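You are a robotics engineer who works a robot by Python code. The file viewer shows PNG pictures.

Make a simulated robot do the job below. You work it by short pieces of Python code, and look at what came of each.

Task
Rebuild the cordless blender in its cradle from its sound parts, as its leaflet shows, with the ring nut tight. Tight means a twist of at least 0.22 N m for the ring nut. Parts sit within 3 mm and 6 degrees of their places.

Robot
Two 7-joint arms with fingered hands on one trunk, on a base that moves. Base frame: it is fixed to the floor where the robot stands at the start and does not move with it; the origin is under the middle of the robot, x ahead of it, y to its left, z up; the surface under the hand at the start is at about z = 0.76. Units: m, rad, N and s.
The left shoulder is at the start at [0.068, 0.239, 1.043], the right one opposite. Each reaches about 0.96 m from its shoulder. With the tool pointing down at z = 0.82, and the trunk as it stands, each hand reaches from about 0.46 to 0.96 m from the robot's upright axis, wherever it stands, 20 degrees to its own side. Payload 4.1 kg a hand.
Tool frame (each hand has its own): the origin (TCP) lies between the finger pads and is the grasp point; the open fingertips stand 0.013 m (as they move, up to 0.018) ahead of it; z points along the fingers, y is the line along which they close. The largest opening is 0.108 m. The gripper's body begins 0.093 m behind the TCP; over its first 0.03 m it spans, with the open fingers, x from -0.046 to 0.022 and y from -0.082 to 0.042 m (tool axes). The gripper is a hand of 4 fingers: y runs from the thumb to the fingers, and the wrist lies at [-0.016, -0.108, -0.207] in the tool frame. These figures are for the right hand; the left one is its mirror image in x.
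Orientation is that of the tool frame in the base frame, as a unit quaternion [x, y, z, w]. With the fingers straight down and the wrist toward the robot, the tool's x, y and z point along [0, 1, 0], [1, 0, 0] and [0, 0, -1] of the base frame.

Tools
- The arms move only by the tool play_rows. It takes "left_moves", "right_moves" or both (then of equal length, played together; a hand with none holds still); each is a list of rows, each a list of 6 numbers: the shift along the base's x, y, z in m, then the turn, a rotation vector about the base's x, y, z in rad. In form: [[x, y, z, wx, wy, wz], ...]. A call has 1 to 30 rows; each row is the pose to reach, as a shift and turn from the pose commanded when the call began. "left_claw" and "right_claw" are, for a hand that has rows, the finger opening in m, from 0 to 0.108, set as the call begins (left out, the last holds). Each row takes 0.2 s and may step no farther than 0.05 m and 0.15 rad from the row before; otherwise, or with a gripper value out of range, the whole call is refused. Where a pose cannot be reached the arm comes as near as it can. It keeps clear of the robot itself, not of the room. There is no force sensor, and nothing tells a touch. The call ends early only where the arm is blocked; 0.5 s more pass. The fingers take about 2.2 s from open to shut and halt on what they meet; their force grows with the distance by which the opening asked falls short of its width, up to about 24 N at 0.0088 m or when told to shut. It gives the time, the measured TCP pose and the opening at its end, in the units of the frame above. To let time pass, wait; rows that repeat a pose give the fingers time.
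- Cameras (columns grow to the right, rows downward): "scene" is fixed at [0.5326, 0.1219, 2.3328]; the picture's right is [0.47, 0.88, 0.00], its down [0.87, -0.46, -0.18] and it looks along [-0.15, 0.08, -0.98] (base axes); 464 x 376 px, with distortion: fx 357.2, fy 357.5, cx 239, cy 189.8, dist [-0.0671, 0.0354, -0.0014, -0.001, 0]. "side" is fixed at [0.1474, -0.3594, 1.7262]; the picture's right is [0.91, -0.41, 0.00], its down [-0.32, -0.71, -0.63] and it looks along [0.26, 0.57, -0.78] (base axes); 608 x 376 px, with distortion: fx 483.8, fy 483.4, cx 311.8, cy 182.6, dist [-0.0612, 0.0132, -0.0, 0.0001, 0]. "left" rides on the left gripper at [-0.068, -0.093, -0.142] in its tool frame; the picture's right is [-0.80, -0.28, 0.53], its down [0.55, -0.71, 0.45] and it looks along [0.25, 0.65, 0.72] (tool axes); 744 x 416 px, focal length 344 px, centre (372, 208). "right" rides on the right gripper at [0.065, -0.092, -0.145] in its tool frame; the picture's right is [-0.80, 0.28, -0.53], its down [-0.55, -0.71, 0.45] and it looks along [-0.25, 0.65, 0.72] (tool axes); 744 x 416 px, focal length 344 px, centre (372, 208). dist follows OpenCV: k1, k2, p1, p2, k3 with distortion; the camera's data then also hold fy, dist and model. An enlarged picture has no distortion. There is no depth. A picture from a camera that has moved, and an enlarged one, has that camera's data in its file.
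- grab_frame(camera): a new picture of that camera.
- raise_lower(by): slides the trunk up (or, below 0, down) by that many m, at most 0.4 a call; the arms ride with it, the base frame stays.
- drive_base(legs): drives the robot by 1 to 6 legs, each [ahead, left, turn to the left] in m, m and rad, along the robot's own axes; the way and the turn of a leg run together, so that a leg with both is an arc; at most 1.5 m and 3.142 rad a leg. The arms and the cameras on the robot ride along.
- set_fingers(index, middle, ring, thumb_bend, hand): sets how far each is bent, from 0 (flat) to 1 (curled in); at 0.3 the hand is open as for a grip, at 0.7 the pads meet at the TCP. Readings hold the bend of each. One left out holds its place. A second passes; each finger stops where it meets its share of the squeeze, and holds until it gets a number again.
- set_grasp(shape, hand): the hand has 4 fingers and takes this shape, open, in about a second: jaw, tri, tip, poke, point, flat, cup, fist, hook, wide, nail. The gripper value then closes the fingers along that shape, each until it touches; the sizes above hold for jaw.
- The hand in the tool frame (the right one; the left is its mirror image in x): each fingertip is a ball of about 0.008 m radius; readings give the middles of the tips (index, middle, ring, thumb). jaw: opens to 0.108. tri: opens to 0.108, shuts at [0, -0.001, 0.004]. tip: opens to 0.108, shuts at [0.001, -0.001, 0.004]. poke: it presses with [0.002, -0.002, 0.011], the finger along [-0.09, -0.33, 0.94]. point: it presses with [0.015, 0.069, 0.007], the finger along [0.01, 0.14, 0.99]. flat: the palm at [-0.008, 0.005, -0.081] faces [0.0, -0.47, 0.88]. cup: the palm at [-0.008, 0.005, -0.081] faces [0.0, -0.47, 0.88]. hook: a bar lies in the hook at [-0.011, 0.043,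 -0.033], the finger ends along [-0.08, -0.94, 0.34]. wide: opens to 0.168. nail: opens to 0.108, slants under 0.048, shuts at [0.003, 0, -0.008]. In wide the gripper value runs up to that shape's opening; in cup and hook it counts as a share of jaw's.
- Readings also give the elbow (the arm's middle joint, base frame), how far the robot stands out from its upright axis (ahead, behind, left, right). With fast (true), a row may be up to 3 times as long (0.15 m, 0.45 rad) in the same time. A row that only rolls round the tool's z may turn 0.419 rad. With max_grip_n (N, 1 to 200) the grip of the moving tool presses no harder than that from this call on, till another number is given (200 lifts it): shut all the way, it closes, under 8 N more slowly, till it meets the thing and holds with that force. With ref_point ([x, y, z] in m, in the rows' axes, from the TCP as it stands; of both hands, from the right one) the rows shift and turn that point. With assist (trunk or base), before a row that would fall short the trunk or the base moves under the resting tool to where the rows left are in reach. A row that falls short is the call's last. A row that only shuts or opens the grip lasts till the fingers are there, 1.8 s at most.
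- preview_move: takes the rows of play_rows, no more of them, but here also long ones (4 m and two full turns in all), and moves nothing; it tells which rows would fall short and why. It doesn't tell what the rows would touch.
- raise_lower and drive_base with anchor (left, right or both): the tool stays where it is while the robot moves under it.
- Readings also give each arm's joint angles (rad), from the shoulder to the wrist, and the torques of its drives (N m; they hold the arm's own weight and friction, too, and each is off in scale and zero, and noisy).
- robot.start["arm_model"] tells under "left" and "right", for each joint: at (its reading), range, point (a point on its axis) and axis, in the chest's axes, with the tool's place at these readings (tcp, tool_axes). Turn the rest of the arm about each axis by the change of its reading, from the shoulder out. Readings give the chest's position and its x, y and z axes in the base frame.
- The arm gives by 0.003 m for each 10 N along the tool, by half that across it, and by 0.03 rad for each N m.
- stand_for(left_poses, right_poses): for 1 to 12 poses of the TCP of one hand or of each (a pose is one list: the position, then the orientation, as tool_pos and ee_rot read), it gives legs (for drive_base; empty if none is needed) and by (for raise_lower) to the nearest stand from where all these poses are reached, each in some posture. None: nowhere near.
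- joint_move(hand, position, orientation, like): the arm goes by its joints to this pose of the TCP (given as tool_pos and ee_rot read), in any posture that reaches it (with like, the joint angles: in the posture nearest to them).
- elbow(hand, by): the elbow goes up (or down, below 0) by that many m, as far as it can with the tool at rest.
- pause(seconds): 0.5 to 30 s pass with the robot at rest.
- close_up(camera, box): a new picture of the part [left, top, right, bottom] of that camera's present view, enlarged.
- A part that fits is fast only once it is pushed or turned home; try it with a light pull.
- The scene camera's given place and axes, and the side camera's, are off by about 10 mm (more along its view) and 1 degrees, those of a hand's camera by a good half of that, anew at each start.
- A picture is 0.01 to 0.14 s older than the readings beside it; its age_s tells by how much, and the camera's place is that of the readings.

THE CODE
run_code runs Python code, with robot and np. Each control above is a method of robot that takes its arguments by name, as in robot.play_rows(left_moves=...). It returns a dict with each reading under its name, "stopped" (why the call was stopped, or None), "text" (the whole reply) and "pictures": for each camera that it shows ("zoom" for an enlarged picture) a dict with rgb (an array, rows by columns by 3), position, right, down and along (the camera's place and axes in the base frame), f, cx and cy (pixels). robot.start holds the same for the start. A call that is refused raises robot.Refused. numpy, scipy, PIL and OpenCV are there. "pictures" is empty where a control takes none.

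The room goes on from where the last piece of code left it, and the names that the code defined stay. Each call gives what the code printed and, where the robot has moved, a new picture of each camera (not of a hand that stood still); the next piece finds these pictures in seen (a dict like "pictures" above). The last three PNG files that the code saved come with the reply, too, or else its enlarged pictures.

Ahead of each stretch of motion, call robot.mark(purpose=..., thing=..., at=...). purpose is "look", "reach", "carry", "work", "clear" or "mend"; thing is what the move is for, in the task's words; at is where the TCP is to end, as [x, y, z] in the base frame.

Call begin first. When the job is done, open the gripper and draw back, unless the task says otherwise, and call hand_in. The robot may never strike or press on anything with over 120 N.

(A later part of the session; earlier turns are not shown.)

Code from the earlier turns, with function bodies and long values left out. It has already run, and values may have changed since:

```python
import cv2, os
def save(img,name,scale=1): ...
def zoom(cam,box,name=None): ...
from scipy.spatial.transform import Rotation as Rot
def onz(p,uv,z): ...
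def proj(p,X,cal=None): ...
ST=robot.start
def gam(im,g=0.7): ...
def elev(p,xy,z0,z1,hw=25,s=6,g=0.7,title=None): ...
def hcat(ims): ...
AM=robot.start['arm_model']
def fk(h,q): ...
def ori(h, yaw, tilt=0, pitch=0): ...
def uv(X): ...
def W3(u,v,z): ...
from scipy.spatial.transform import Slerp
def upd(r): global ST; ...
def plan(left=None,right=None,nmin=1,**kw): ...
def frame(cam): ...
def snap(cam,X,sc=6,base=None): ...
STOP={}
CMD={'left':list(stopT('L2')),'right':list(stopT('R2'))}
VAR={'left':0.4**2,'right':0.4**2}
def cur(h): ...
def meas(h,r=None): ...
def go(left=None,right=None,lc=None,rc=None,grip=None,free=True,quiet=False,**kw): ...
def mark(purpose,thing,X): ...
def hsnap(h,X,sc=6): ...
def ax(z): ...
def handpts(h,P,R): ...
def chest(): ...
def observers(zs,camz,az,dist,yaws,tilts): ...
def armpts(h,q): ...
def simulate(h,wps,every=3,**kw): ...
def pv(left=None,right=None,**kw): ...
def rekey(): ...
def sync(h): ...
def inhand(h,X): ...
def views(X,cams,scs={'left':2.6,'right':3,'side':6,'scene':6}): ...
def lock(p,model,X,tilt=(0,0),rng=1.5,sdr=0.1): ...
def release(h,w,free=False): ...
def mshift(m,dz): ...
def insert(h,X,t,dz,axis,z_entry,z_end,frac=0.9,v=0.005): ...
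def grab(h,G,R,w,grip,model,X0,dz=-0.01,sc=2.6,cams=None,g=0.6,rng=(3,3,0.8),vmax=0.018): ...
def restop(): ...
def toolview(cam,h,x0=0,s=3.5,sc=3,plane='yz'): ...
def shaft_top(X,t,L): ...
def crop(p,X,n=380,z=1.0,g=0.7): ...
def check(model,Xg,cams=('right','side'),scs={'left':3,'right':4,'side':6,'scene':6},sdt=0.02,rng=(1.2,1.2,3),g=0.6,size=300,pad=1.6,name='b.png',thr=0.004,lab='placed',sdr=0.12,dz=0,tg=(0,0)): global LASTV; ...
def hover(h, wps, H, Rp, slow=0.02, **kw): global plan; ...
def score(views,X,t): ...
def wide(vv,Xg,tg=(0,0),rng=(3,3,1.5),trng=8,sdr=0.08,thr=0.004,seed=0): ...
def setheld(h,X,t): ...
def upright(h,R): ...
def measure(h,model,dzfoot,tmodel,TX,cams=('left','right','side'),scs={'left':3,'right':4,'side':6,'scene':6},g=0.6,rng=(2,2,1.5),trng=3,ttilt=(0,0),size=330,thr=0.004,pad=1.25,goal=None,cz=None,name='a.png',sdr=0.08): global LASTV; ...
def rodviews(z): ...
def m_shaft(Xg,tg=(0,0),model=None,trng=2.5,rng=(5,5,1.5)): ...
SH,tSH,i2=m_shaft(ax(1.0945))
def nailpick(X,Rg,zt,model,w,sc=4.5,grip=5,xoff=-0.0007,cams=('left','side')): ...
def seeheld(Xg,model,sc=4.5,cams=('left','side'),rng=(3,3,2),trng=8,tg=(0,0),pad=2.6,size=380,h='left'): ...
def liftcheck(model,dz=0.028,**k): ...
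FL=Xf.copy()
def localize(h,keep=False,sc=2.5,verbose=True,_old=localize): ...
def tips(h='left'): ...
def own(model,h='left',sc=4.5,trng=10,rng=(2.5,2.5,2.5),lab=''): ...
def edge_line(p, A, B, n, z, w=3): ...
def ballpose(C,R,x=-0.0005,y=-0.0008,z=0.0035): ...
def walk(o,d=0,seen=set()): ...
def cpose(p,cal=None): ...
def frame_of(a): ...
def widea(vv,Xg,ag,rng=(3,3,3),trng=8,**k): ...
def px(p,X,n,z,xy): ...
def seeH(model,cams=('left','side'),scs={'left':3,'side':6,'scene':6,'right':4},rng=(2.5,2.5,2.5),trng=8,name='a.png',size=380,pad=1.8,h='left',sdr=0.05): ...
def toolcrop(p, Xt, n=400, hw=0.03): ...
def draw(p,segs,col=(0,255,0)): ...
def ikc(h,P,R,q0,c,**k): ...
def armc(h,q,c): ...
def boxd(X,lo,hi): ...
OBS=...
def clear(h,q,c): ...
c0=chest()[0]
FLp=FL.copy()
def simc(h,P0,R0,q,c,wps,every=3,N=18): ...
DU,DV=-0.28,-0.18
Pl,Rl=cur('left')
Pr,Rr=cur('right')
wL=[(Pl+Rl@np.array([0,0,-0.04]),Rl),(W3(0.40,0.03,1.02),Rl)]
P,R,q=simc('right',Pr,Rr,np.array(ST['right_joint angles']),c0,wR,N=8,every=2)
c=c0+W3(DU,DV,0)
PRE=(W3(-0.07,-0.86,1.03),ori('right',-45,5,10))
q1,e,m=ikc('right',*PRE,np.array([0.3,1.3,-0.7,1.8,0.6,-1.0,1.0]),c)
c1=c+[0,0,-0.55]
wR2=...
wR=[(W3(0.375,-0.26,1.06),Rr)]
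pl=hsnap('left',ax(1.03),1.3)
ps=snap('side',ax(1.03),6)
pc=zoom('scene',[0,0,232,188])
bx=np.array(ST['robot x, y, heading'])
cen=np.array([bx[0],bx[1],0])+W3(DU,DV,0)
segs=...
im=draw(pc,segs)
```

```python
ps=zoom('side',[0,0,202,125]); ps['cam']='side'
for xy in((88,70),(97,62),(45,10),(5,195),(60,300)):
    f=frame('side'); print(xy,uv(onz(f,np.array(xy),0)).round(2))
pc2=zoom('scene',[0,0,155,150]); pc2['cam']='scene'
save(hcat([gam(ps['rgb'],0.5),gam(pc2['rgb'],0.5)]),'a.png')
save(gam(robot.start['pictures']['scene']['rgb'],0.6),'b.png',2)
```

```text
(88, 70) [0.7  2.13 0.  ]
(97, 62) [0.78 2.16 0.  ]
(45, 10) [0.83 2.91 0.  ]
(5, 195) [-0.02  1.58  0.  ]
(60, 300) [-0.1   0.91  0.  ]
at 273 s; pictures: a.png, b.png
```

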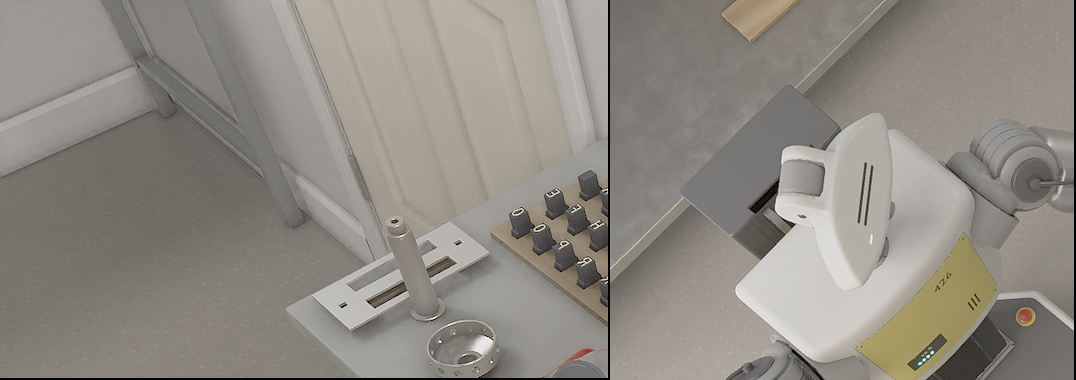

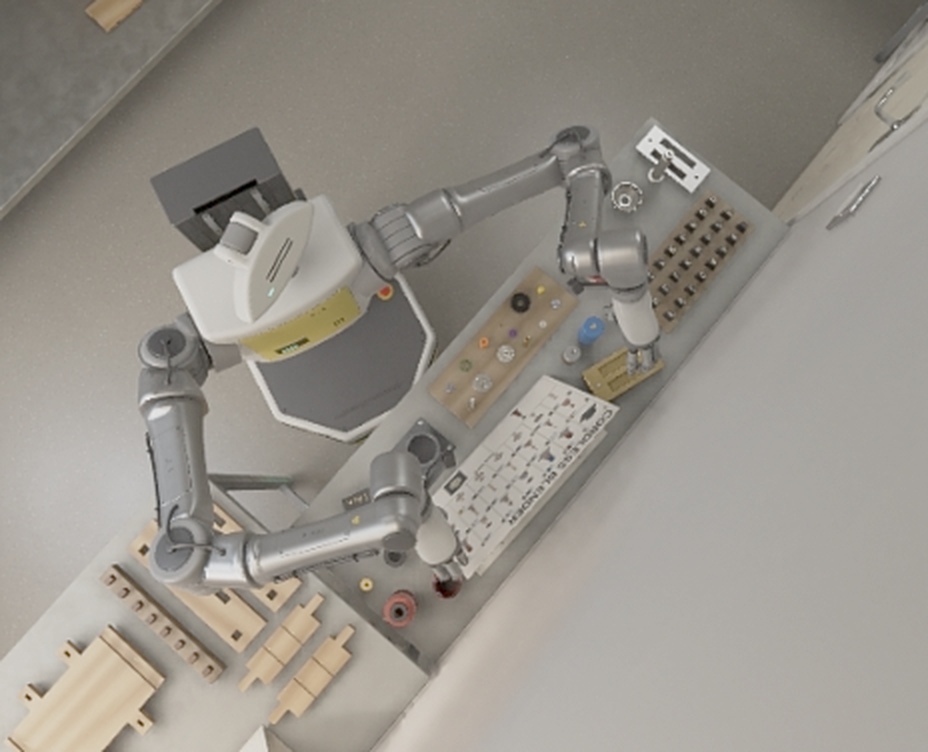

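```python
OBS['back']=((-1.5,-2,0),(-0.52,2,0.9)); OBS['stack']=((0.40,-0.105,0.76),(0.46,-0.045,1.1)); OBS['leaf']=((0.55,-0.2,0.76),(0.75,0.22,1.03))
c0=chest()[0]; q=np.array(ST['right_joint angles'])
for PRE in ((W3(-0.08,-0.84,1.05),ori('right',-70,0,0)),(W3(-0.05,-0.86,1.05),ori('right',-60,0,0))):
  for qs_ in ([0.0,1.8,-0.7,1.8,0.3,-1.0,1.0],[0.3,1.2,0,2.0,0.3,-1.5,1.0]):
    q1,e,m=ikc('right',*PRE,np.array(qs_),c0,w0=0.3); print(q1.round(2),round(e,3),round(m,2))
    for s in np.linspace(0,1,7)[1:]:
        qq=q+(q1-q)*s; cl,a=clear('right',qq,c0); print('  ',round(s,2),uv(a[4]).round(2),'elb',uv(a[1]).round(2),'wr',uv(a[3]).round(2),cl['top'],cl['stack'],cl['back'])
wL=[(W3(0.33,0.25,1.03),ori('left',-5,60)),(W3(0.2,0.55,1.0),ori('left',20,30)),(W3(0.14,0.68,0.97),ori('left',30,20))]
_=simc('left',*cur('left'),np.array(ST['left_joint angles']),c0,wL)
```

```text
[-0.62  2.57 -1.58  1.94  1.68  0.81  1.39] 0.004 0.0
   0.17 [ 0.35 -0.36  0.96] elb [-0.06 -0.61  1.26] wr [ 0.17 -0.46  1.07] 0.083 0.263 0.533
   0.33 [ 0.25 -0.49  0.85] elb [-0.11 -0.61  1.26] wr [ 0.12 -0.52  1.04] 0.0 0.411 0.529
   0.5 [ 0.09 -0.58  0.8 ] elb [-0.14 -0.59  1.31] wr [ 0.05 -0.61  1.03] 0.0 0.487 0.511
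   0.67 [-0.03 -0.64  0.84] elb [-0.13 -0.55  1.37] wr [-0.05 -0.69  1.07] 0.098 0.495 0.442
   0.83 [-0.08 -0.73  0.93] elb [-0.06 -0.52  1.41] wr [-0.12 -0.74  1.16] 0.155 0.505 0.438
   1.0 [-0.08 -0.84  1.05] elb [ 0.04 -0.49  1.41] wr [-0.14 -0.75  1.26] 0.219 0.513 0.463
[-0.6   0.95  1.48  1.9   0.83 -1.89  0.42] 0.0 0.12
   0.17 [ 0.36 -0.15  1.22] elb [ 0.05 -0.58  1.3 ] wr [ 0.26 -0.35  1.18] 0.299 0.132 0.533
   0.33 [ 0.37 -0.17  1.4 ] elb [ 0.1  -0.58  1.24] wr [ 0.28 -0.3   1.23] 0.311 0.257 0.529
   0.5 [ 0.41 -0.39  1.47] elb [ 0.1  -0.59  1.15] wr [ 0.28 -0.34  1.28] 0.256 0.307 0.52
   0.67 [ 0.38 -0.68  1.33] elb [ 0.04 -0.6   1.05] wr [ 0.25 -0.49  1.28] 0.16 0.412 0.51
   0.83 [ 0.19 -0.84  1.12] elb [-0.09 -0.6   0.98] wr [ 0.12 -0.66  1.25] 0.177 0.505 0.44
   1.0 [-0.08 -0.84  1.05] elb [-0.25 -0.56  0.99] wr [-0.13 -0.74  1.26] 0.219 0.515 0.285
[ 0.22  2.56 -1.81  1.8   0.98  0.37  1.6 ] 0.0 0.0
   0.17 [ 0.38 -0.35  1.01] elb [-0.05 -0.61  1.26] wr [ 0.19 -0.46  1.09] 0.132 0.251 0.534
   0.33 [ 0.34 -0.49  0.93] elb [-0.11 -0.61  1.25] wr [ 0.15 -0.52  1.06] 0.042 0.393 0.532
   0.5 [ 0.23 -0.62  0.87] elb [-0.15 -0.59  1.28] wr [ 0.1  -0.59  1.06] 0.0 0.483 0.521
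   0.67 [ 0.1  -0.71  0.86] elb [-0.18 -0.57  1.32] wr [ 0.03 -0.68  1.08] 0.0 0.486 0.502
   0.83 [-0.   -0.78  0.93] elb [-0.17 -0.53  1.38] wr [-0.06 -0.75  1.15] 0.083 0.491 0.466
   1.0 [-0.05 -0.86  1.05] elb [-0.13 -0.48  1.44] wr [-0.12 -0.77  1.26] 0.2 0.498 0.491
[-0.54  1.    1.46  1.79  0.89 -1.83  0.25] 0.0 0.17
   0.17 [ 0.37 -0.16  1.22] elb [ 0.04 -0.59  1.3 ] wr [ 0.26 -0.36  1.19] 0.302 0.137 0.533
   0.33 [ 0.38 -0.18  1.41] elb [ 0.09 -0.58  1.25] wr [ 0.29 -0.31  1.24] 0.314 0.268 0.529
   0.5 [ 0.42 -0.4   1.48] elb [ 0.1  -0.59  1.16] wr [ 0.29 -0.36  1.29] 0.267 0.326 0.521
   0.67 [ 0.39 -0.7   1.35] elb [ 0.04 -0.6   1.06] wr [ 0.26 -0.5   1.3 ] 0.177 0.43 0.511
   0.83 [ 0.21 -0.86  1.13] elb [-0.07 -0.6   1.  ] wr [ 0.13 -0.68  1.26] 0.18 0.504 0.458
   1.0 [-0.05 -0.86  1.05] elb [-0.23 -0.57  1.  ] wr [-0.12 -0.77  1.26] 0.2 0.514 0.309
2 [0.37 0.13 1.02] e0.000 m0.25 [ 0.4  1.  -0.3  2.3  1.7 -0.7  1. ] {'leg': 0.618, 'str': 1.006, 'top': 0.554, 'bench': 0.235, 'back': 0.508, 'stack': 0.175, 'leaf': 0.182} elb [0.05 0.55 0.97] wr [0.32 0.35 1.06]
5 [0.33 0.26 1.03] e0.000 m0.12 [-0.   1.3  0.2  2.4  1.7 -0.7  1. ] {'leg': 0.724, 'str': 1.085, 'top': 0.68, 'bench': 0.239, 'back': 0.479, 'stack': 0.309, 'leaf': 0.225} elb [-0.06  0.6   1.05] wr [0.23 0.45 1.12]
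8 [0.27 0.38 1.02] e0.000 m0.12 [-0.5  1.2  0.7  2.4  1.7 -1.   0.9] {'leg': 0.74, 'str': 1.157, 'top': 0.71, 'bench': 0.232, 'back': 0.381, 'stack': 0.442, 'leaf': 0.318} elb [-0.17  0.59  1.04] wr [0.15 0.53 1.15]
11 [0.22 0.5  1.  ] e0.000 m0.20 [-0.7  1.1  1.   2.3  1.7 -1.2  0.7] {'leg': 0.741, 'str': 1.183, 'top': 0.711, 'bench': 0.237, 'back': 0.317, 'stack': 0.569, 'leaf': 0.434} elb [-0.23  0.57  1.04] wr [0.08 0.6  1.17]
14 [0.17 0.62 0.98] e0.000 m0.34 [-0.7  1.   1.1  2.2  1.5 -1.3  0.5] {'leg': 0.741, 'str': 1.184, 'top': 0.711, 'bench': 0.247, 'back': 0.283, 'stack': 0.571, 'leaf': 0.553} elb [-0.27  0.55  1.03] wr [0.03 0.66 1.17]
17 [0.14 0.68 0.97] e0.000 m0.42 [-0.7  1.   1.1  2.1  1.5 -1.3  0.5] {'leg': 0.741, 'str': 1.184, 'top': 0.711, 'bench': 0.255, 'back': 0.276, 'stack': 0.571, 'leaf': 0.616} elb [-0.27  0.55  1.02] wr [0.   0.7  1.16]
at 273 s; pictures: none, as the robot has not moved
```

```python
wR=[(W3(0.26,-0.52,1.08),ori('right',-40,50)),(W3(0.02,-0.78,1.04),ori('right',-70,25)),(W3(-0.16,-0.84,0.92),ori('right',-85,5)),(W3(-0.18,-0.83,0.82),ori('right',-85,0))]
a=plan(wL,wR,vmax=0.045,wmax=0.13); print(len(a['left_moves'])); print(robot.preview_move(**a)['text'])
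P,R,q=simc('right',*cur('right'),np.array(ST['right_joint angles']),c0,wR,N=24,every=3)
for qs_ in ([0.0,1.2,-0.3,1.8,0.3,-1.0,1.0],):
    q1,e,m=ikc('right',W3(-0.14,-0.80,0.80),ori('right',-55,0,0),np.array(qs_),c0,w0=0.3); print(q1.round(2),round(e,3),round(m,2))
    for s in np.linspace(0,1,7)[1:]:
        qq=q+(q1-q)*s; cl,a=clear('right',qq,c0); print('  ',round(s,2),uv(a[4]).round(2),'elb',uv(a[1]).round(2),'wr',uv(a[3]).round(2),cl['top'],cl['stack'],cl['back'])
```

```text
25
right hand would fall short: row 1, 2, 3, 4, 5, 6, 7, 8, 9, 10, 11, 12, 13, 14, 15, 16, 17, 18, 19, 20, 21, 22, 23, 24, 25 (row 1: joint 3 at its end (1 is at the shoulder); short by 0.013 m and 0.017 rad; another posture of the arm reaches the last pose; with assist the robot looks for a place from which the rows are in reach)
left fingertips at the last pose, as now bent (base frame): [[-0.104, 0.702, 0.977], [-0.14, 0.696, 1.015], [-0.157, 0.706, 1.018], [-0.134, 0.666, 0.979]]
right fingertips at the last pose, as now bent (base frame): [[0.16, -0.87, 0.815], [0.144, -0.878, 0.816], [0.107, -0.845, 0.879], [0.114, -0.808, 0.817]]
2 [ 0.33 -0.35  1.07] e0.002 m0.26 [ 0.5  2.2 -0.8  2.3 -2.5 -0.1 -0.6] {'leg': 0.283, 'str': 0.889, 'top': 0.186, 'bench': 0.277, 'back': 0.513, 'stack': 0.256, 'leaf': 0.267} elb [-0.1  -0.57  1.35] wr [ 0.16 -0.49  1.16]
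5 [ 0.28 -0.47  1.08] e0.000 m0.10 [ 0.6  2.5 -1.   2.2 -2.5 -0.2 -0.7] {'leg': 0.266, 'str': 0.897, 'top': 0.186, 'bench': 0.296, 'back': 0.514, 'stack': 0.388, 'leaf': 0.388} elb [-0.16 -0.51  1.4 ] wr [ 0.09 -0.56  1.19]
8 [ 0.2  -0.58  1.07] e0.018 m0.00 [ 0.7  2.6 -1.3  2.1 -2.8 -0.3 -0.4] {'leg': 0.254, 'str': 0.888, 'top': 0.17, 'bench': 0.34, 'back': 0.516, 'stack': 0.49, 'leaf': 0.514} elb [-0.2  -0.49  1.41] wr [ 0.03 -0.62  1.2 ]
11 [ 0.11 -0.68  1.06] e0.036 m0.00 [ 0.2  2.6 -1.5  1.8 -2.2 -0.6 -1. ] {'leg': 0.296, 'str': 0.883, 'top': 0.142, 'bench': 0.426, 'back': 0.507, 'stack': 0.498, 'leaf': 0.637} elb [-0.12 -0.48  1.44] wr [-0.05 -0.69  1.19]
14 [ 0.02 -0.78  1.04] e0.004 m0.00 [-0.3  2.6 -1.5  1.7 -1.8 -0.9 -1.2] {'leg': 0.372, 'str': 0.916, 'top': 0.155, 'bench': 0.535, 'back': 0.497, 'stack': 0.509, 'leaf': 0.649} elb [-0.02 -0.48  1.44] wr [-0.11 -0.71  1.22]
17 [-0.08 -0.81  0.97] e0.000 m0.15 [-0.4  2.4 -1.6  1.6 -1.7 -0.7 -1.3] {'leg': 0.388, 'str': 0.884, 'top': 0.174, 'bench': 0.54, 'back': 0.429, 'stack': 0.51, 'leaf': 0.65} elb [-0.03 -0.53  1.4 ] wr [-0.17 -0.72  1.17]
20 [-0.17 -0.84  0.89] e0.000 m0.35 [-0.4  2.2 -1.7  1.6 -1.5 -0.6 -1.5] {'leg': 0.388, 'str': 0.841, 'top': 0.237, 'bench': 0.541, 'back': 0.345, 'stack': 0.51, 'leaf': 0.65} elb [-0.06 -0.57  1.34] wr [-0.2  -0.73  1.09]
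23 [-0.18 -0.83  0.82] e0.000 m0.48 [-0.4  2.1 -1.7  1.6 -1.3 -0.5 -1.8] {'leg': 0.385, 'str': 0.788, 'top': 0.25, 'bench': 0.54, 'back': 0.328, 'stack': 0.51, 'leaf': 0.65} elb [-0.07 -0.6   1.3 ] wr [-0.21 -0.72  1.03]
[ 1.34  2.57 -2.57  1.62 -1.05  0.05  3.  ] 0.044 0.0
   0.17 [-0.11 -0.87  0.87] elb [-0.08 -0.58  1.33] wr [-0.17 -0.73  1.05] 0.184 0.504 0.378
   0.33 [-0.1  -0.91  0.93] elb [-0.11 -0.57  1.35] wr [-0.15 -0.74  1.07] 0.175 0.498 0.399
   0.5 [-0.13 -0.93  0.96] elb [-0.15 -0.55  1.36] wr [-0.15 -0.74  1.09] 0.213 0.493 0.392
   0.67 [-0.17 -0.91  0.93] elb [-0.2  -0.54  1.35] wr [-0.16 -0.73  1.09] 0.244 0.488 0.351
   0.83 [-0.17 -0.86  0.87] elb [-0.25 -0.53  1.32] wr [-0.17 -0.72  1.06] 0.24 0.485 0.346
   1.0 [-0.12 -0.79  0.81] elb [-0.29 -0.53  1.27] wr [-0.17 -0.71  1.02] 0.188 0.483 0.319
at 273 s; pictures: scene, side
```

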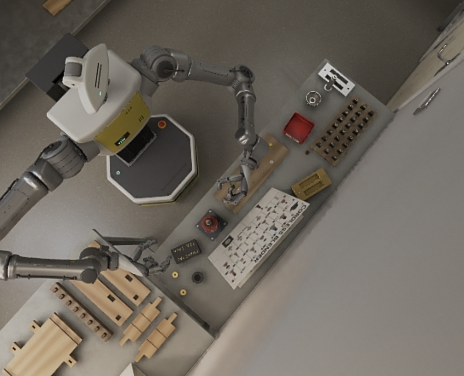

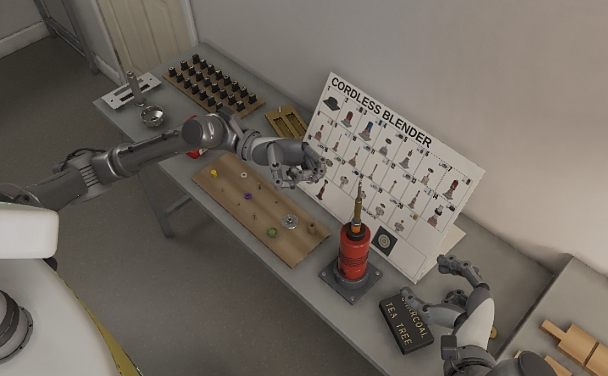

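```python
q=np.array(ST['right_joint angles']); A=chest()[1]; res=[]
rs=np.random.RandomState(0)
def jpath(q,q1,c,n=13):
    Ps=[];cl=[]
    for s in np.linspace(0,1,n):
        qq=q+(q1-q)*s; p,Rq,pts,axs=fk('right',qq); Ps.append(c+A@p); hp=handpts('right',Ps[-1],A@Rq); a=armc('right',qq,c); S=np.vstack([hp,a[1:4]])
        cl.append([boxd(S,*OBS[k]) for k in('top','stack','leaf','back')])
    Ps=np.array(Ps); d=Ps[-1]-Ps[0]; s=np.clip((Ps-Ps[0])@d/(d@d),0,1); dev=np.linalg.norm(Ps-Ps[0]-s[:,None]*d,axis=1).max()
    return dev,Ps[:,2].min()-min(Ps[0,2],Ps[-1,2]),np.min(cl,0),Ps
for i in range(160):
    Pp=W3(rs.uniform(-0.25,-0.05),rs.uniform(-0.95,-0.75),rs.uniform(0.95,1.2)); o=(rs.uniform(-90,-20),rs.uniform(-40,50),rs.uniform(-10,50))
    q1,e,m=ikc('right',Pp,ori('right',*o),np.array([rs.uniform(-0.5,0.5),rs.uniform(1,2),rs.uniform(-0.8,1),1.9,rs.uniform(-0.3,1),-1.0,rs.uniform(0,1.5)]),c0,w0=0.5)
    if e>0.002 or m<0.2 or q1[5]>0 or q1[4]+q1[6]<-1: continue
    dev,sink,cl,_=jpath(q,q1,c0); res.append((dev,sink,cl,uv(Pp),o,q1))
res.sort(key=lambda r:r[0])
for r in res[:10]: print(round(r[0],2),round(r[1],2),r[2].round(2),r[3].round(2),np.round(r[4]),r[5].round(1))
```

```text
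0.24 -0.01 [0.01 0.01 0.13 0.15] [-0.1  -0.81  0.96] [-62. -25.  39.] [-0.9  0.4  0.9  2.2 -0.2 -1.   0.9]
0.27 -0.01 [0.05 0.02 0.12 0.19] [-0.12 -0.88  0.98] [-68. -25.  23.] [-0.9  0.7  1.1  2.   0.2 -1.2  0.6]
0.28 -0.03 [0.04 0.   0.12 0.12] [-0.16 -0.79  0.98] [-45. -27.  47.] [-0.9  0.2  1.1  2.2  0.2 -0.4  0.4]
0.3 -0.0 [0.13 0.05 0.12 0.23] [-0.1  -0.93  1.08] [-75. -15.  32.] [-0.9  0.9  1.2  1.9  0.3 -1.2  0.7]
0.31 0.0 [0.02 0.01 0.12 0.2 ] [-0.18 -0.88  0.95] [-77.  -4.  46.] [-0.7  0.3  1.3  2.   0.2 -0.7  0.5]
0.32 -0.03 [0.08 0.04 0.14 0.17] [-0.18 -0.8   1.01] [-78.   0.   8.] [-0.9  0.6  1.5  2.1  0.9 -1.6  0.6]
0.32 0.0 [0.05 0.01 0.13 0.24] [-0.09 -0.83  0.97] [-85.  -7.  36.] [-0.6  0.5  1.1  2.2 -0.1 -1.3  0.7]
0.33 -0.03 [0.05 0.02 0.13 0.15] [-0.21 -0.86  0.96] [-34. -33.  21.] [-0.8  0.4  1.5  2.   0.9 -1.  -0.5]
0.33 0.0 [0.1  0.04 0.13 0.25] [-0.11 -0.88  1.01] [-71. -29.  22.] [-0.6  0.8  1.1  2.   0.1 -1.5  0.4]
0.34 -0.01 [0.06 0.04 0.14 0.17] [-0.17 -0.78  0.98] [-71.  -4.  14.] [-0.8  0.5  1.5  2.3  0.7 -1.5  0.4]
at 273 s; pictures: none, as the robot has not moved
```

```python
res=[]
for i in range(150):
    Pp=W3(rs.uniform(-0.2,-0.07),rs.uniform(-0.95,-0.75),rs.uniform(0.98,1.1)); o=(rs.uniform(-90,-40),rs.uniform(-10,40),rs.uniform(-15,40))
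    q1,e,m=ikc('right',Pp,ori('right',*o),np.array([rs.uniform(-0.7,0.5),rs.uniform(0.8,1.6),rs.uniform(-0.5,1),1.9,rs.uniform(-2.6,-1.8),1.0,rs.uniform(-2.5,-1)]),c0,w0=0.5)
    if e>0.002 or m<0.2 or q1[5]<0.2 or q1[4]+q1[6]>-2: continue
    dev,sink,cl,_=jpath(q,q1,c0); res.append((dev,sink,cl,uv(Pp),o,q1))
res.sort(key=lambda r:-min(r[2][0],r[2][1]))
for r in res[:8]: print(round(r[0],2),round(r[1],2),r[2].round(2),r[3].round(2),np.round(r[4]),r[5].round(1))
r=res[0]; c1=c0+[0,0,-0.55]
for yaw in(-40,-25,-10):
    wR2=[(W3(0.0,-0.76,0.24),ori('right',yaw-15,0,-3)),(W3(0.19,-0.64,0.08),ori('right',yaw,0,-15)),(FLp,ori('right',yaw,0,-15))]
    print(yaw); _=simc('right',W3(*r[3])+[0,0,-0.55],ori('right',*r[4]),r[5],c1,wR2,every=6)
```

```text
0.35 -0.03 [0.12 0.15 0.12 0.28] [-0.11 -0.89  1.07] [-86.  39. -12.] [-0.7  1.   1.9  1.1 -2.   1.7 -2.7]
0.23 -0.04 [0.12 0.08 0.07 0.23] [-0.07 -0.78  1.09] [-89.  18.   1.] [-0.9  0.9  1.8  1.8 -2.1  1.7 -2.4]
0.23 -0.08 [0.06 0.04 0.05 0.17] [-0.12 -0.78  1.05] [-85.  39.  -1.] [-0.9  0.6  1.7  1.7 -1.7  1.4 -2.6]
-40
5 [-0.03 -0.8   0.32] e0.000 m0.02 [-0.7  0.7  1.4  1.6 -2.1  1.4 -3. ] {'leg': 0.258, 'str': 0.386, 'top': 0.263, 'bench': 0.419, 'back': 0.212, 'stack': 0.539, 'leaf': 0.666} elb [-0.31 -0.49  0.4 ] wr [-0.13 -0.74  0.53]
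11 [ 0.12 -0.69  0.14] e0.000 m0.12 [-0.5  0.7  0.7  1.7 -2.4  1.2 -2.9] {'leg': 0.185, 'str': 0.211, 'top': 0.262, 'bench': 0.417, 'back': 0.275, 'stack': 0.537, 'leaf': 0.664} elb [-0.24 -0.51  0.36] wr [ 0.06 -0.65  0.36]
17 [ 0.23 -0.62  0.  ] e0.000 m0.20 [-0.2  0.8  0.3  1.3 -2.5  1.  -2.8] {'leg': 0.142, 'str': 0.14, 'top': 0.259, 'bench': 0.411, 'back': 0.39, 'stack': 0.532, 'leaf': 0.659} elb [-0.13 -0.51  0.32] wr [ 0.18 -0.6   0.23]
-25
5 [-0.04 -0.8   0.33] e0.013 m0.00 [-1.1  0.9  1.1  1.5 -1.6  0.9 -3. ] {'leg': 0.264, 'str': 0.391, 'top': 0.265, 'bench': 0.424, 'back': 0.152, 'stack': 0.542, 'leaf': 0.67} elb [-0.37 -0.51  0.54] wr [-0.14 -0.75  0.54]
11 [ 0.11 -0.69  0.15] e0.000 m0.11 [-0.8  1.2  0.4  1.6 -1.9  0.7 -2.9] {'leg': 0.209, 'str': 0.222, 'top': 0.257, 'bench': 0.421, 'back': 0.274, 'stack': 0.54, 'leaf': 0.668} elb [-0.25 -0.59  0.52] wr [ 0.04 -0.67  0.37]
17 [ 0.23 -0.62  0.  ] e0.000 m0.10 [-0.2  1.1 -0.2  1.3 -2.1  0.7 -2.9] {'leg': 0.154, 'str': 0.151, 'top': 0.25, 'bench': 0.41, 'back': 0.412, 'stack': 0.532, 'leaf': 0.658} elb [-0.11 -0.58  0.4 ] wr [ 0.17 -0.61  0.23]
-10
5 [-0.04 -0.81  0.35] e0.048 m0.00 [-1.2  0.9  1.1  1.6 -1.6  1.  -3. ] {'leg': 0.264, 'str': 0.391, 'top': 0.261, 'bench': 0.424, 'back': 0.152, 'stack': 0.542, 'leaf': 0.67} elb [-0.37 -0.51  0.55] wr [-0.13 -0.74  0.55]
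11 [ 0.09 -0.7   0.16] e0.025 m0.00 [-1.1  1.6  0.2  1.6 -1.6  0.2 -3. ] {'leg': 0.213, 'str': 0.222, 'top': 0.229, 'bench': 0.424, 'back': 0.338, 'stack': 0.542, 'leaf': 0.67} elb [-0.18 -0.62  0.64] wr [ 0.02 -0.66  0.38]
17 [ 0.23 -0.62  0.  ] e0.012 m0.00 [ 0.2  1.4 -1.2  1.3 -1.6  0.2 -3. ] {'leg': 0.136, 'str': 0.15, 'top': 0.205, 'bench': 0.384, 'back': 0.444, 'stack': 0.523, 'leaf': 0.649} elb [-0.02 -0.61  0.5 ] wr [ 0.17 -0.61  0.23]
at 273 s; pictures: none, as the robot has not moved
```

```python
from scipy.optimize import minimize
lo,hi=np.array(AM['right']['range']).T
PRE=(W3(-0.10,-0.86,0.97),ori('right',-62,-5,15))
q1,e,m=ikc('right',*PRE,np.array([-0.7,0.8,1.0,2.0,0.2,-1.2,0.7]),c0,w0=0.3); print(q1.round(2),e,m)
def cost(qm,verbose=False):
    a=jpath(q,qm,c0,9); b=jpath(qm,q1,c0,9); cl=np.minimum(a[2],b[2]); L=sum(np.linalg.norm(np.diff(x[3],axis=0),axis=1).sum() for x in(a,b))
    J=L+0.15*(np.abs(qm-q).max()+np.abs(q1-qm).max())+10*(max(0,a[0]-0.15)+max(0,b[0]-0.15)+max(0,-a[1]-0.02)+max(0,-b[1]-0.02))+10*np.maximum(0,np.array([0.11,0.12,0.11,0.15])-cl).sum()+10*np.maximum(0,0.15-np.minimum(qm-lo,hi-qm)).sum()
    if verbose: print('dev',round(a[0],2),round(b[0],2),'sink',round(a[1],3),round(b[1],3),cl.round(2),'L',round(L,2)); print(np.array([uv(x) for x in np.vstack([a[3],b[3][1:]])]).round(2).T)
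    return J
best_=None
for s in(0.35,0.5,0.65):
    r=minimize(cost,q+s*(q1-q),method='Nelder-Mead',options=dict(maxfev=350,initial_simplex=(q+s*(q1-q))+np.vstack([np.zeros(7),0.5*np.eye(7)])))
    print(s,round(r.fun,2),r.x.round(2))
    if best_ is None or r.fun<best_.fun: best_=r
cost(best_.x,True); qm=best_.x
```

```text
[-0.76  0.67  1.32  2.01  0.76 -1.32  0.32] 5.015962373756201e-05 0.3908151334466553
0.35 1.69 [-0.48  2.19 -0.42  2.11 -0.51 -1.14  0.05]
0.5 1.71 [-0.22  1.98 -0.33  2.07 -0.53 -0.52 -0.25]
0.65 1.7 [-0.4   2.2  -0.37  2.12 -0.54 -1.12  1.27]
dev 0.06 0.1 sink 0.0 0.0 [0.11 0.15 0.14 0.2 ] L 1.01
[[ 0.37  0.36  0.36  0.37  0.38  0.39  0.39  0.39  0.38  0.38  0.36  0.32  0.27  0.2   0.11  0.01 -0.1 ]
 [-0.26 -0.26 -0.28 -0.33 -0.39 -0.46 -0.53 -0.59 -0.64 -0.66 -0.7  -0.74 -0.79 -0.83 -0.86 -0.87 -0.86]
 [ 1.06  1.07  1.09  1.11  1.12  1.13  1.13  1.11  1.08  1.08  1.08  1.08  1.06  1.04  1.02  0.99  0.97]]
at 273 s; pictures: none, as the robot has not moved
```

```python
f=frame('scene')
for z in(0.85,1.0,1.1): print(z,uv(onz(f,np.array((130,364)),z)).round(2),uv(onz(f,np.array((120,375)),z)).round(2))
p,Rq,pts,axs=fk('right',qm); Pm_,Rm_=c0+A@p,A@Rq; print(uv(Pm_),np.array([uv(x) for x in Rm_.T]).round(2))
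hp=np.vstack([handpts('right',c0+A@fk('right',q+(qm-q)*s)[0],A@fk('right',q+(qm-q)*s)[1]) for s in np.linspace(0,1,9)]); hu=np.array([uv(x) for x in hp]); print(hu.min(0),hu.max(0))
wR=[(W3(0.2,-0.79,1.06),Slerp([0,1],Rot.from_matrix([Rm_,PRE[1]]))(0.45).as_matrix()),PRE]
P,R,q2=simc('right',Pm_,Rm_,qm,c0,wR,every=4)
wR2=[(W3(0.0,-0.76,0.24),ori('right',-35,0,-3)),(W3(0.19,-0.64,0.08),ori('right',-10,0,-15)),(FLp,ori('right',-10,0,-15))]
_=simc('right',P+[0,0,-0.55],R,q2,c0+[0,0,-0.55],wR2,every=3)
save(gam(frame('left')['rgb'][100:416,380:744]),'a.png',2)
```

```text
0.85 [ 0.55 -0.69  0.85] [ 0.55 -0.74  0.85]
1.0 [ 0.55 -0.63  1.  ] [ 0.54 -0.68  1.  ]
1.1 [ 0.55 -0.59  1.1 ] [ 0.54 -0.63  1.1 ]
[ 0.3763 -0.638   1.0811] [[-0.44 -0.8  -0.4 ]
 [ 0.63  0.04 -0.77]
 [ 0.64 -0.59  0.49]]
[ 0.1906 -0.6481  1.0001] [ 0.4388 -0.2383  1.1952]
3 [ 0.29 -0.71  1.07] e0.000 m0.35 [-0.2  2.2 -0.8  2.2 -0.4 -1.3  0.6] {'leg': 0.216, 'str': 0.864, 'top': 0.147, 'bench': 0.342, 'back': 0.498, 'stack': 0.493, 'leaf': 0.521} elb [-0.04 -0.58  1.33] wr [ 0.15 -0.53  1.06]
7 [ 0.2  -0.79  1.06] e0.000 m0.25 [ 0.   2.3 -1.2  2.2 -0.3 -1.2  1.4] {'leg': 0.267, 'str': 0.909, 'top': 0.168, 'bench': 0.408, 'back': 0.502, 'stack': 0.502, 'leaf': 0.588} elb [-0.07 -0.55  1.38] wr [ 0.1  -0.58  1.09]
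11 [ 0.06 -0.82  1.02] e0.000 m0.11 [ 0.3  2.5 -1.7  2.1 -0.3 -0.9  2.1] {'leg': 0.327, 'str': 0.912, 'top': 0.129, 'bench': 0.504, 'back': 0.508, 'stack': 0.497, 'leaf': 0.636} elb [-0.13 -0.52  1.41] wr [ 0.   -0.62  1.12]
15 [-0.07 -0.85  0.98] e0.007 m0.00 [ 0.8  2.6 -2.1  1.8 -0.8 -0.3  3. ] {'leg': 0.382, 'str': 0.901, 'top': 0.16, 'bench': 0.527, 'back': 0.415, 'stack': 0.489, 'leaf': 0.629} elb [-0.23 -0.5   1.39] wr [-0.13 -0.7   1.14]
17 [-0.1  -0.86  0.97] e0.031 m0.00 [ 0.9  2.6 -2.2  1.7 -0.8 -0.2  3. ] {'leg': 0.383, 'str': 0.894, 'top': 0.169, 'bench': 0.527, 'back': 0.395, 'stack': 0.487, 'leaf': 0.627} elb [-0.25 -0.5   1.36] wr [-0.14 -0.72  1.13]
2 [-0.06 -0.82  0.35] e0.021 m0.00 [ 1.1  2.6 -2.3  1.7 -1.  -0.   3. ] {'leg': 0.232, 'str': 0.424, 'top': 0.222, 'bench': 0.385, 'back': 0.245, 'stack': 0.505, 'leaf': 0.632} elb [-0.27 -0.52  0.77] wr [-0.13 -0.71  0.54]
5 [-0.01 -0.77  0.26] e0.002 m0.00 [ 1.5  2.6 -2.6  1.7 -0.7  0.2  2.4] {'leg': 0.232, 'str': 0.338, 'top': 0.228, 'bench': 0.382, 'back': 0.23, 'stack': 0.5, 'leaf': 0.628} elb [-0.29 -0.54  0.68] wr [-0.1  -0.72  0.47]
8 [ 0.06 -0.72  0.19] e0.035 m0.00 [ 1.9  2.6 -2.6  1.6 -1.6  0.5  3. ] {'leg': 0.23, 'str': 0.259, 'top': 0.227, 'bench': 0.382, 'back': 0.251, 'stack': 0.499, 'leaf': 0.627} elb [-0.27 -0.56  0.61] wr [-0.01 -0.69  0.44]
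11 [ 0.14 -0.67  0.12] e0.112 m0.00 [ 2.1  2.6 -2.6  1.7 -1.7  0.7  3. ] {'leg': 0.198, 'str': 0.21, 'top': 0.227, 'bench': 0.383, 'back': 0.27, 'stack': 0.499, 'leaf': 0.628} elb [-0.25 -0.57  0.58] wr [ 0.04 -0.66  0.45]
14 [ 0.21 -0.63  0.05] e0.204 m0.00 [ 2.1  2.6 -2.6  1.8 -1.8  0.8  3. ] {'leg': 0.167, 'str': 0.182, 'top': 0.226, 'bench': 0.384, 'back': 0.276, 'stack': 0.499, 'leaf': 0.628} elb [-0.24 -0.57  0.58] wr [ 0.06 -0.63  0.46]
17 [ 0.23 -0.62  0.  ] e0.257 m0.00 [ 2.1  2.6 -2.6  1.8 -1.8  0.8  3. ] {'leg': 0.162, 'str': 0.177, 'top': 0.226, 'bench': 0.384, 'back': 0.275, 'stack': 0.499, 'leaf': 0.628} elb [-0.25 -0.57  0.58] wr [ 0.06 -0.62  0.46]
at 273 s; pictures: a.png
```

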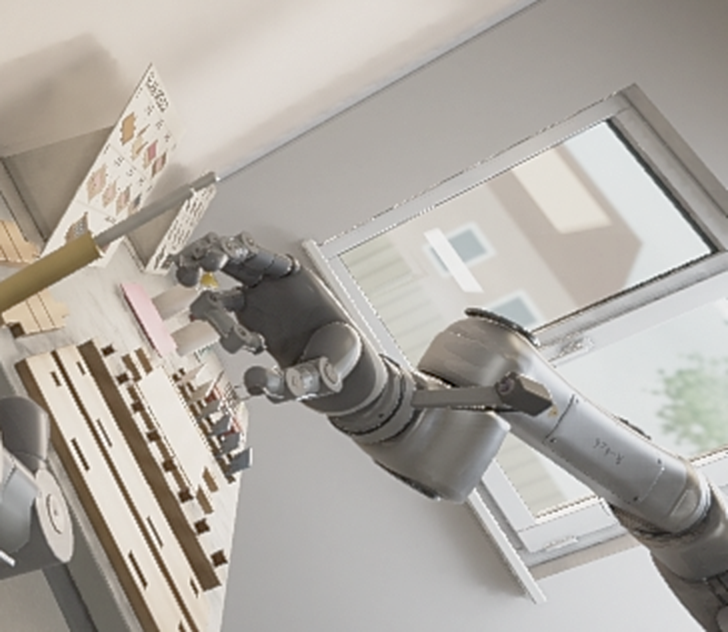

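```python
def reset():
    for h in('left','right'):
        Pm,Rm,rd,cm=meas(h); CMD[h]=[Pm,Rm]; VAR[h]=0.6**2; STOP[(h,ST['t'])]=dict(h=h,rd=rd,cm=cm,P=Pm.copy(),R=Rm.copy(),d=np.zeros(6))
def jm(h,P,R,like):
    upd(robot.joint_move(hand=h,position=[round(float(x),4) for x in P],orientation=[round(float(x),5) for x in Rot.from_matrix(R).as_quat()],like=[round(float(x),3) for x in like])); reset()
    print(h,'t',ST['t'],uv(cur(h)[0]),np.round(ST[h+'_joint angles'],2),'elb',uv(ST[h+'_elbow']).round(2))
mark('mend','second bearing',FLp)
jm('right',Pm_,Rm_,qm)
q=np.array(ST['right_joint angles']); r=jpath(q,q1,chest()[0]); print(r[:3])
if np.abs(q-qm).max()<0.5 and r[2].min()>0.08:
    jm('right',*PRE,q1)
    wL=[(W3(0.33,0.25,1.03),ori('left',-5,60)),(W3(0.21,0.53,1.0),ori('left',20,35)),(W3(0.16,0.64,0.98),ori('left',28,25))]
    go(left=wL,vmax=0.045,wmax=0.13)
```

```text
right t 279.2 [ 0.3767 -0.6363  1.0809] [-0.39  2.15 -0.49  2.12 -0.52 -1.12  0.  ] elb [-0.03 -0.58  1.33]
(np.float64(0.09284121923850401), np.float64(0.0), array([0.0982, 0.4374, 0.4024, 0.2012]))
right t 283.0 [-0.0993 -0.8601  0.9704] [-0.82  0.68  1.3   2.    0.78 -1.27  0.35] elb [-0.34 -0.48  0.97]
left t 287.1 uvz [0.1598 0.6408 0.9785] meas-cmd [-0.2  0.8 -1.5] [ 3.  0. -4.] w 0.0302 q [-0.84  1.04  1.08  2.14  1.55 -1.17  0.53] elb [-0.28  0.55  1.06]
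at 287 s; pictures: scene, right, left, side
```

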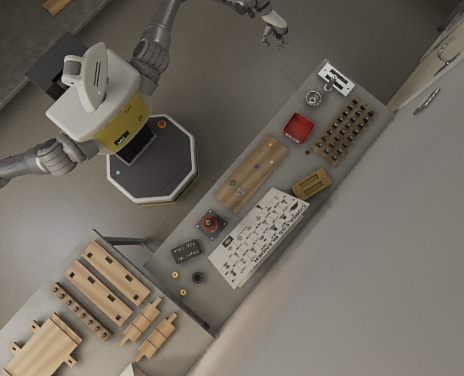

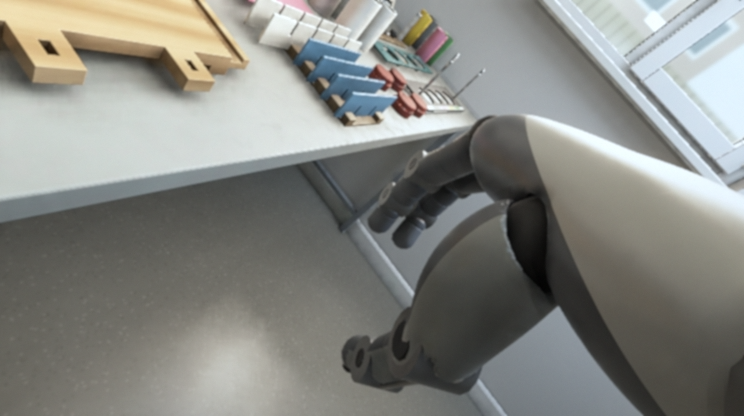

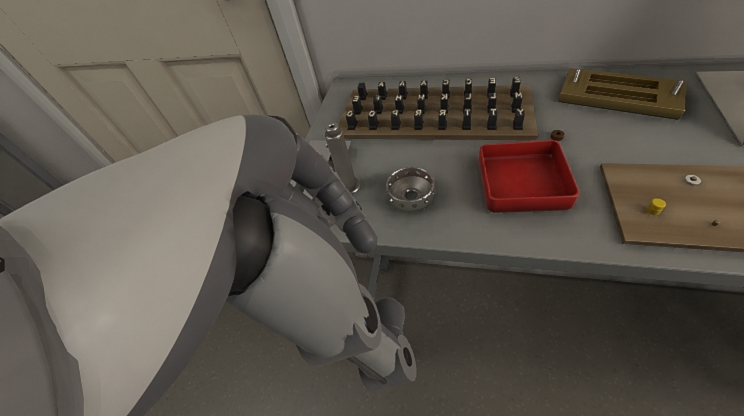

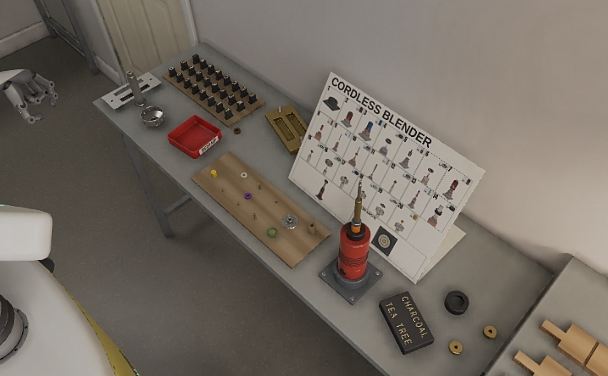

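```python
PTl=hsnap('left',W3(0.42,0.765,0.82),4); PBl=hsnap('left',W3(0.406,0.668,0.775),6)
PTs=snap('side',W3(0.42,0.765,0.82),6); PBs2=snap('side',W3(0.406,0.668,0.775),6); PTc2=snap('scene',W3(0.415,0.72,0.80),6)
PNs=snap('side',W3(0.529,-0.284,0.77),6); PNc=snap('scene',W3(0.529,-0.284,0.77),6)
upd(robot.raise_lower(by=-0.3)); print(ST['t'],ST['stopped'])
if not ST['stopped']: upd(robot.raise_lower(by=-0.25))
reset(); print(ST['t'],uv(chest()[0]),uv(cur('right')[0]),uv(cur('left')[0]),ST['right_joint angles'])
c1=chest()[0]
wR2=[(W3(0.0,-0.76,0.26),ori('right',-35,0,-3)),(W3(0.16,-0.65,0.12),ori('right',-10,0,-12))]
_=simc('right',*cur('right'),np.array(ST['right_joint angles']),c1,wR2+[(FLp,ori('right',-10,0,-15))],every=3)
pv(right=wR2)
save(gam(frame('right')['rgb'],0.55),'a.png')
```

```text
291.4 None
295.1 [-0.1503 -0.0043  0.5926] [-0.1005 -0.8584  0.4208] [0.1604 0.6408 0.4289] [-0.815, 0.679, 1.302, 2.0, 0.778, -1.267, 0.353]
2 [-0.06 -0.82  0.36] e0.000 m0.38 [-0.8  0.6  1.2  2.   0.9 -1.3  0.2] {'leg': 0.261, 'str': 0.428, 'top': 0.254, 'bench': 0.422, 'back': 0.189, 'stack': 0.542, 'leaf': 0.669} elb [-0.33 -0.47  0.4 ] wr [-0.15 -0.72  0.55]
5 [-0.01 -0.77  0.27] e0.000 m0.45 [-0.7  0.6  1.   2.   1.  -1.3  0.1] {'leg': 0.251, 'str': 0.332, 'top': 0.265, 'bench': 0.422, 'back': 0.209, 'stack': 0.541, 'leaf': 0.668} elb [-0.31 -0.47  0.37] wr [-0.1  -0.72  0.48]
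8 [ 0.07 -0.71  0.2 ] e0.000 m0.51 [-0.6  0.6  0.8  2.   0.9 -1.3 -0. ] {'leg': 0.186, 'str': 0.251, 'top': 0.264, 'bench': 0.42, 'back': 0.25, 'stack': 0.54, 'leaf': 0.667} elb [-0.27 -0.48  0.35] wr [-0.01 -0.69  0.42]
11 [ 0.15 -0.66  0.13] e0.000 m0.60 [-0.4  0.7  0.5  1.9  0.8 -1.3 -0.1] {'leg': 0.125, 'str': 0.194, 'top': 0.263, 'bench': 0.417, 'back': 0.307, 'stack': 0.538, 'leaf': 0.664} elb [-0.21 -0.49  0.32] wr [ 0.08 -0.66  0.36]
14 [ 0.2  -0.63  0.05] e0.000 m0.80 [-0.3  0.6  0.3  1.7  0.7 -1.2 -0.1] {'leg': 0.084, 'str': 0.131, 'top': 0.261, 'bench': 0.414, 'back': 0.368, 'stack': 0.535, 'leaf': 0.661} elb [-0.15 -0.47  0.29] wr [ 0.14 -0.64  0.27]
17 [ 0.23 -0.62  0.  ] e0.000 m0.88 [-0.2  0.6  0.2  1.5  0.6 -1.1 -0.1] {'leg': 0.066, 'str': 0.095, 'top': 0.26, 'bench': 0.412, 'back': 0.402, 'stack': 0.533, 'leaf': 0.66} elb [-0.12 -0.46  0.28] wr [ 0.18 -0.63  0.23]
14 rows: ['every row is in reach']
at 295 s; pictures: scene, right, left, side, a.png
```

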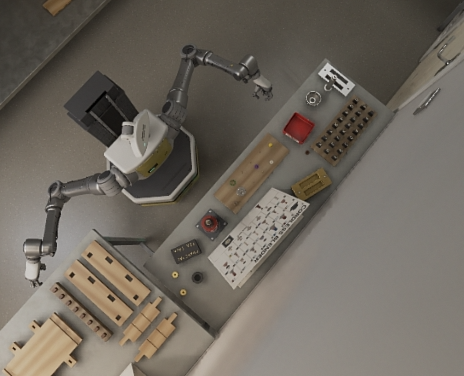

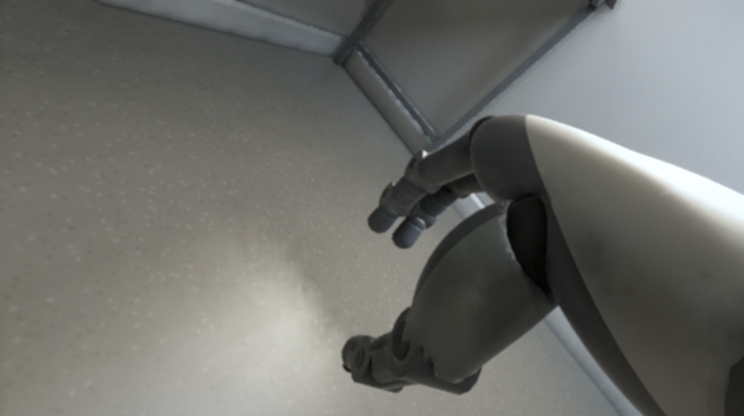

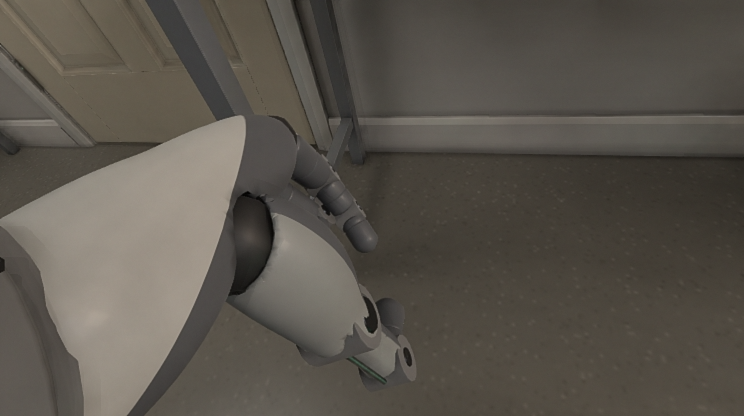

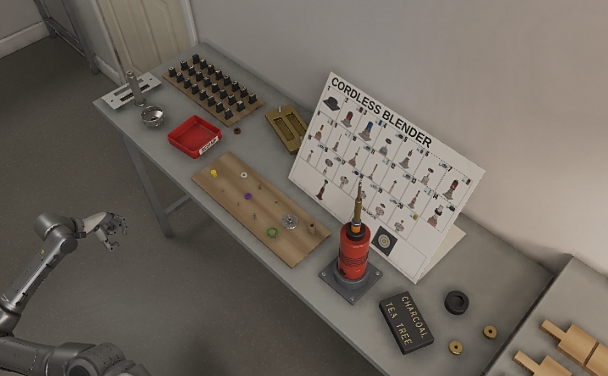

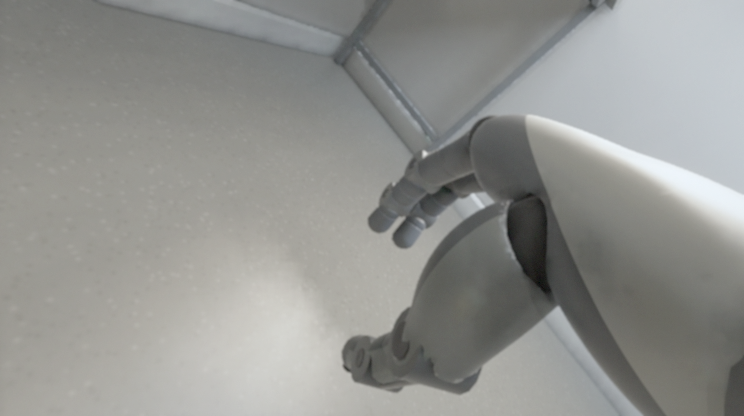

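```python
upd(robot.set_grasp(shape='nail',hand='right')); restop()
go(right=[(W3(-0.01,-0.77,0.28),ori('right',-35,0,0)),(W3(0.11,-0.675,0.15),ori('right',-10,0,-10))],rc=0.03,vmax=0.04)
cl,a=clear('right',np.array(ST['right_joint angles']),chest()[0]); print(cl)
f=frame('right'); f['stop']=('right',ST['t']); print(proj(f,FL))
segs=[(W3(0.1,-0.46,0),W3(0.1,-0.46,0.8)),(W3(0.135,-0.46,0),W3(0.135,-0.46,0.8)),(W3(0.1,-0.46,0.15),W3(0.7,-0.46,0.15))]
im=draw(f,segs); u=proj(f,FL)[0]; cv2.circle(im,(int(u[0]),int(u[1])),22,(0,255,0),1)
save(gam(im,0.55),'a.png')
```

```text
right t 299.7 uvz [ 0.1106 -0.6748  0.1483] meas-cmd [ 0.6  0.2 -1.7] [ 2. -3. -0.] w 0.0293 q [-0.57  0.72  0.57  1.93  0.96 -1.21 -0.13] elb [-0.25 -0.49  0.36]
{'leg': 0.16, 'str': 0.213, 'top': 0.264, 'bench': 0.419, 'back': 0.265, 'stack': 0.539, 'leaf': 0.666}
[[288.091  169.0285]]
at 300 s; pictures: scene, right, side, a.png
```

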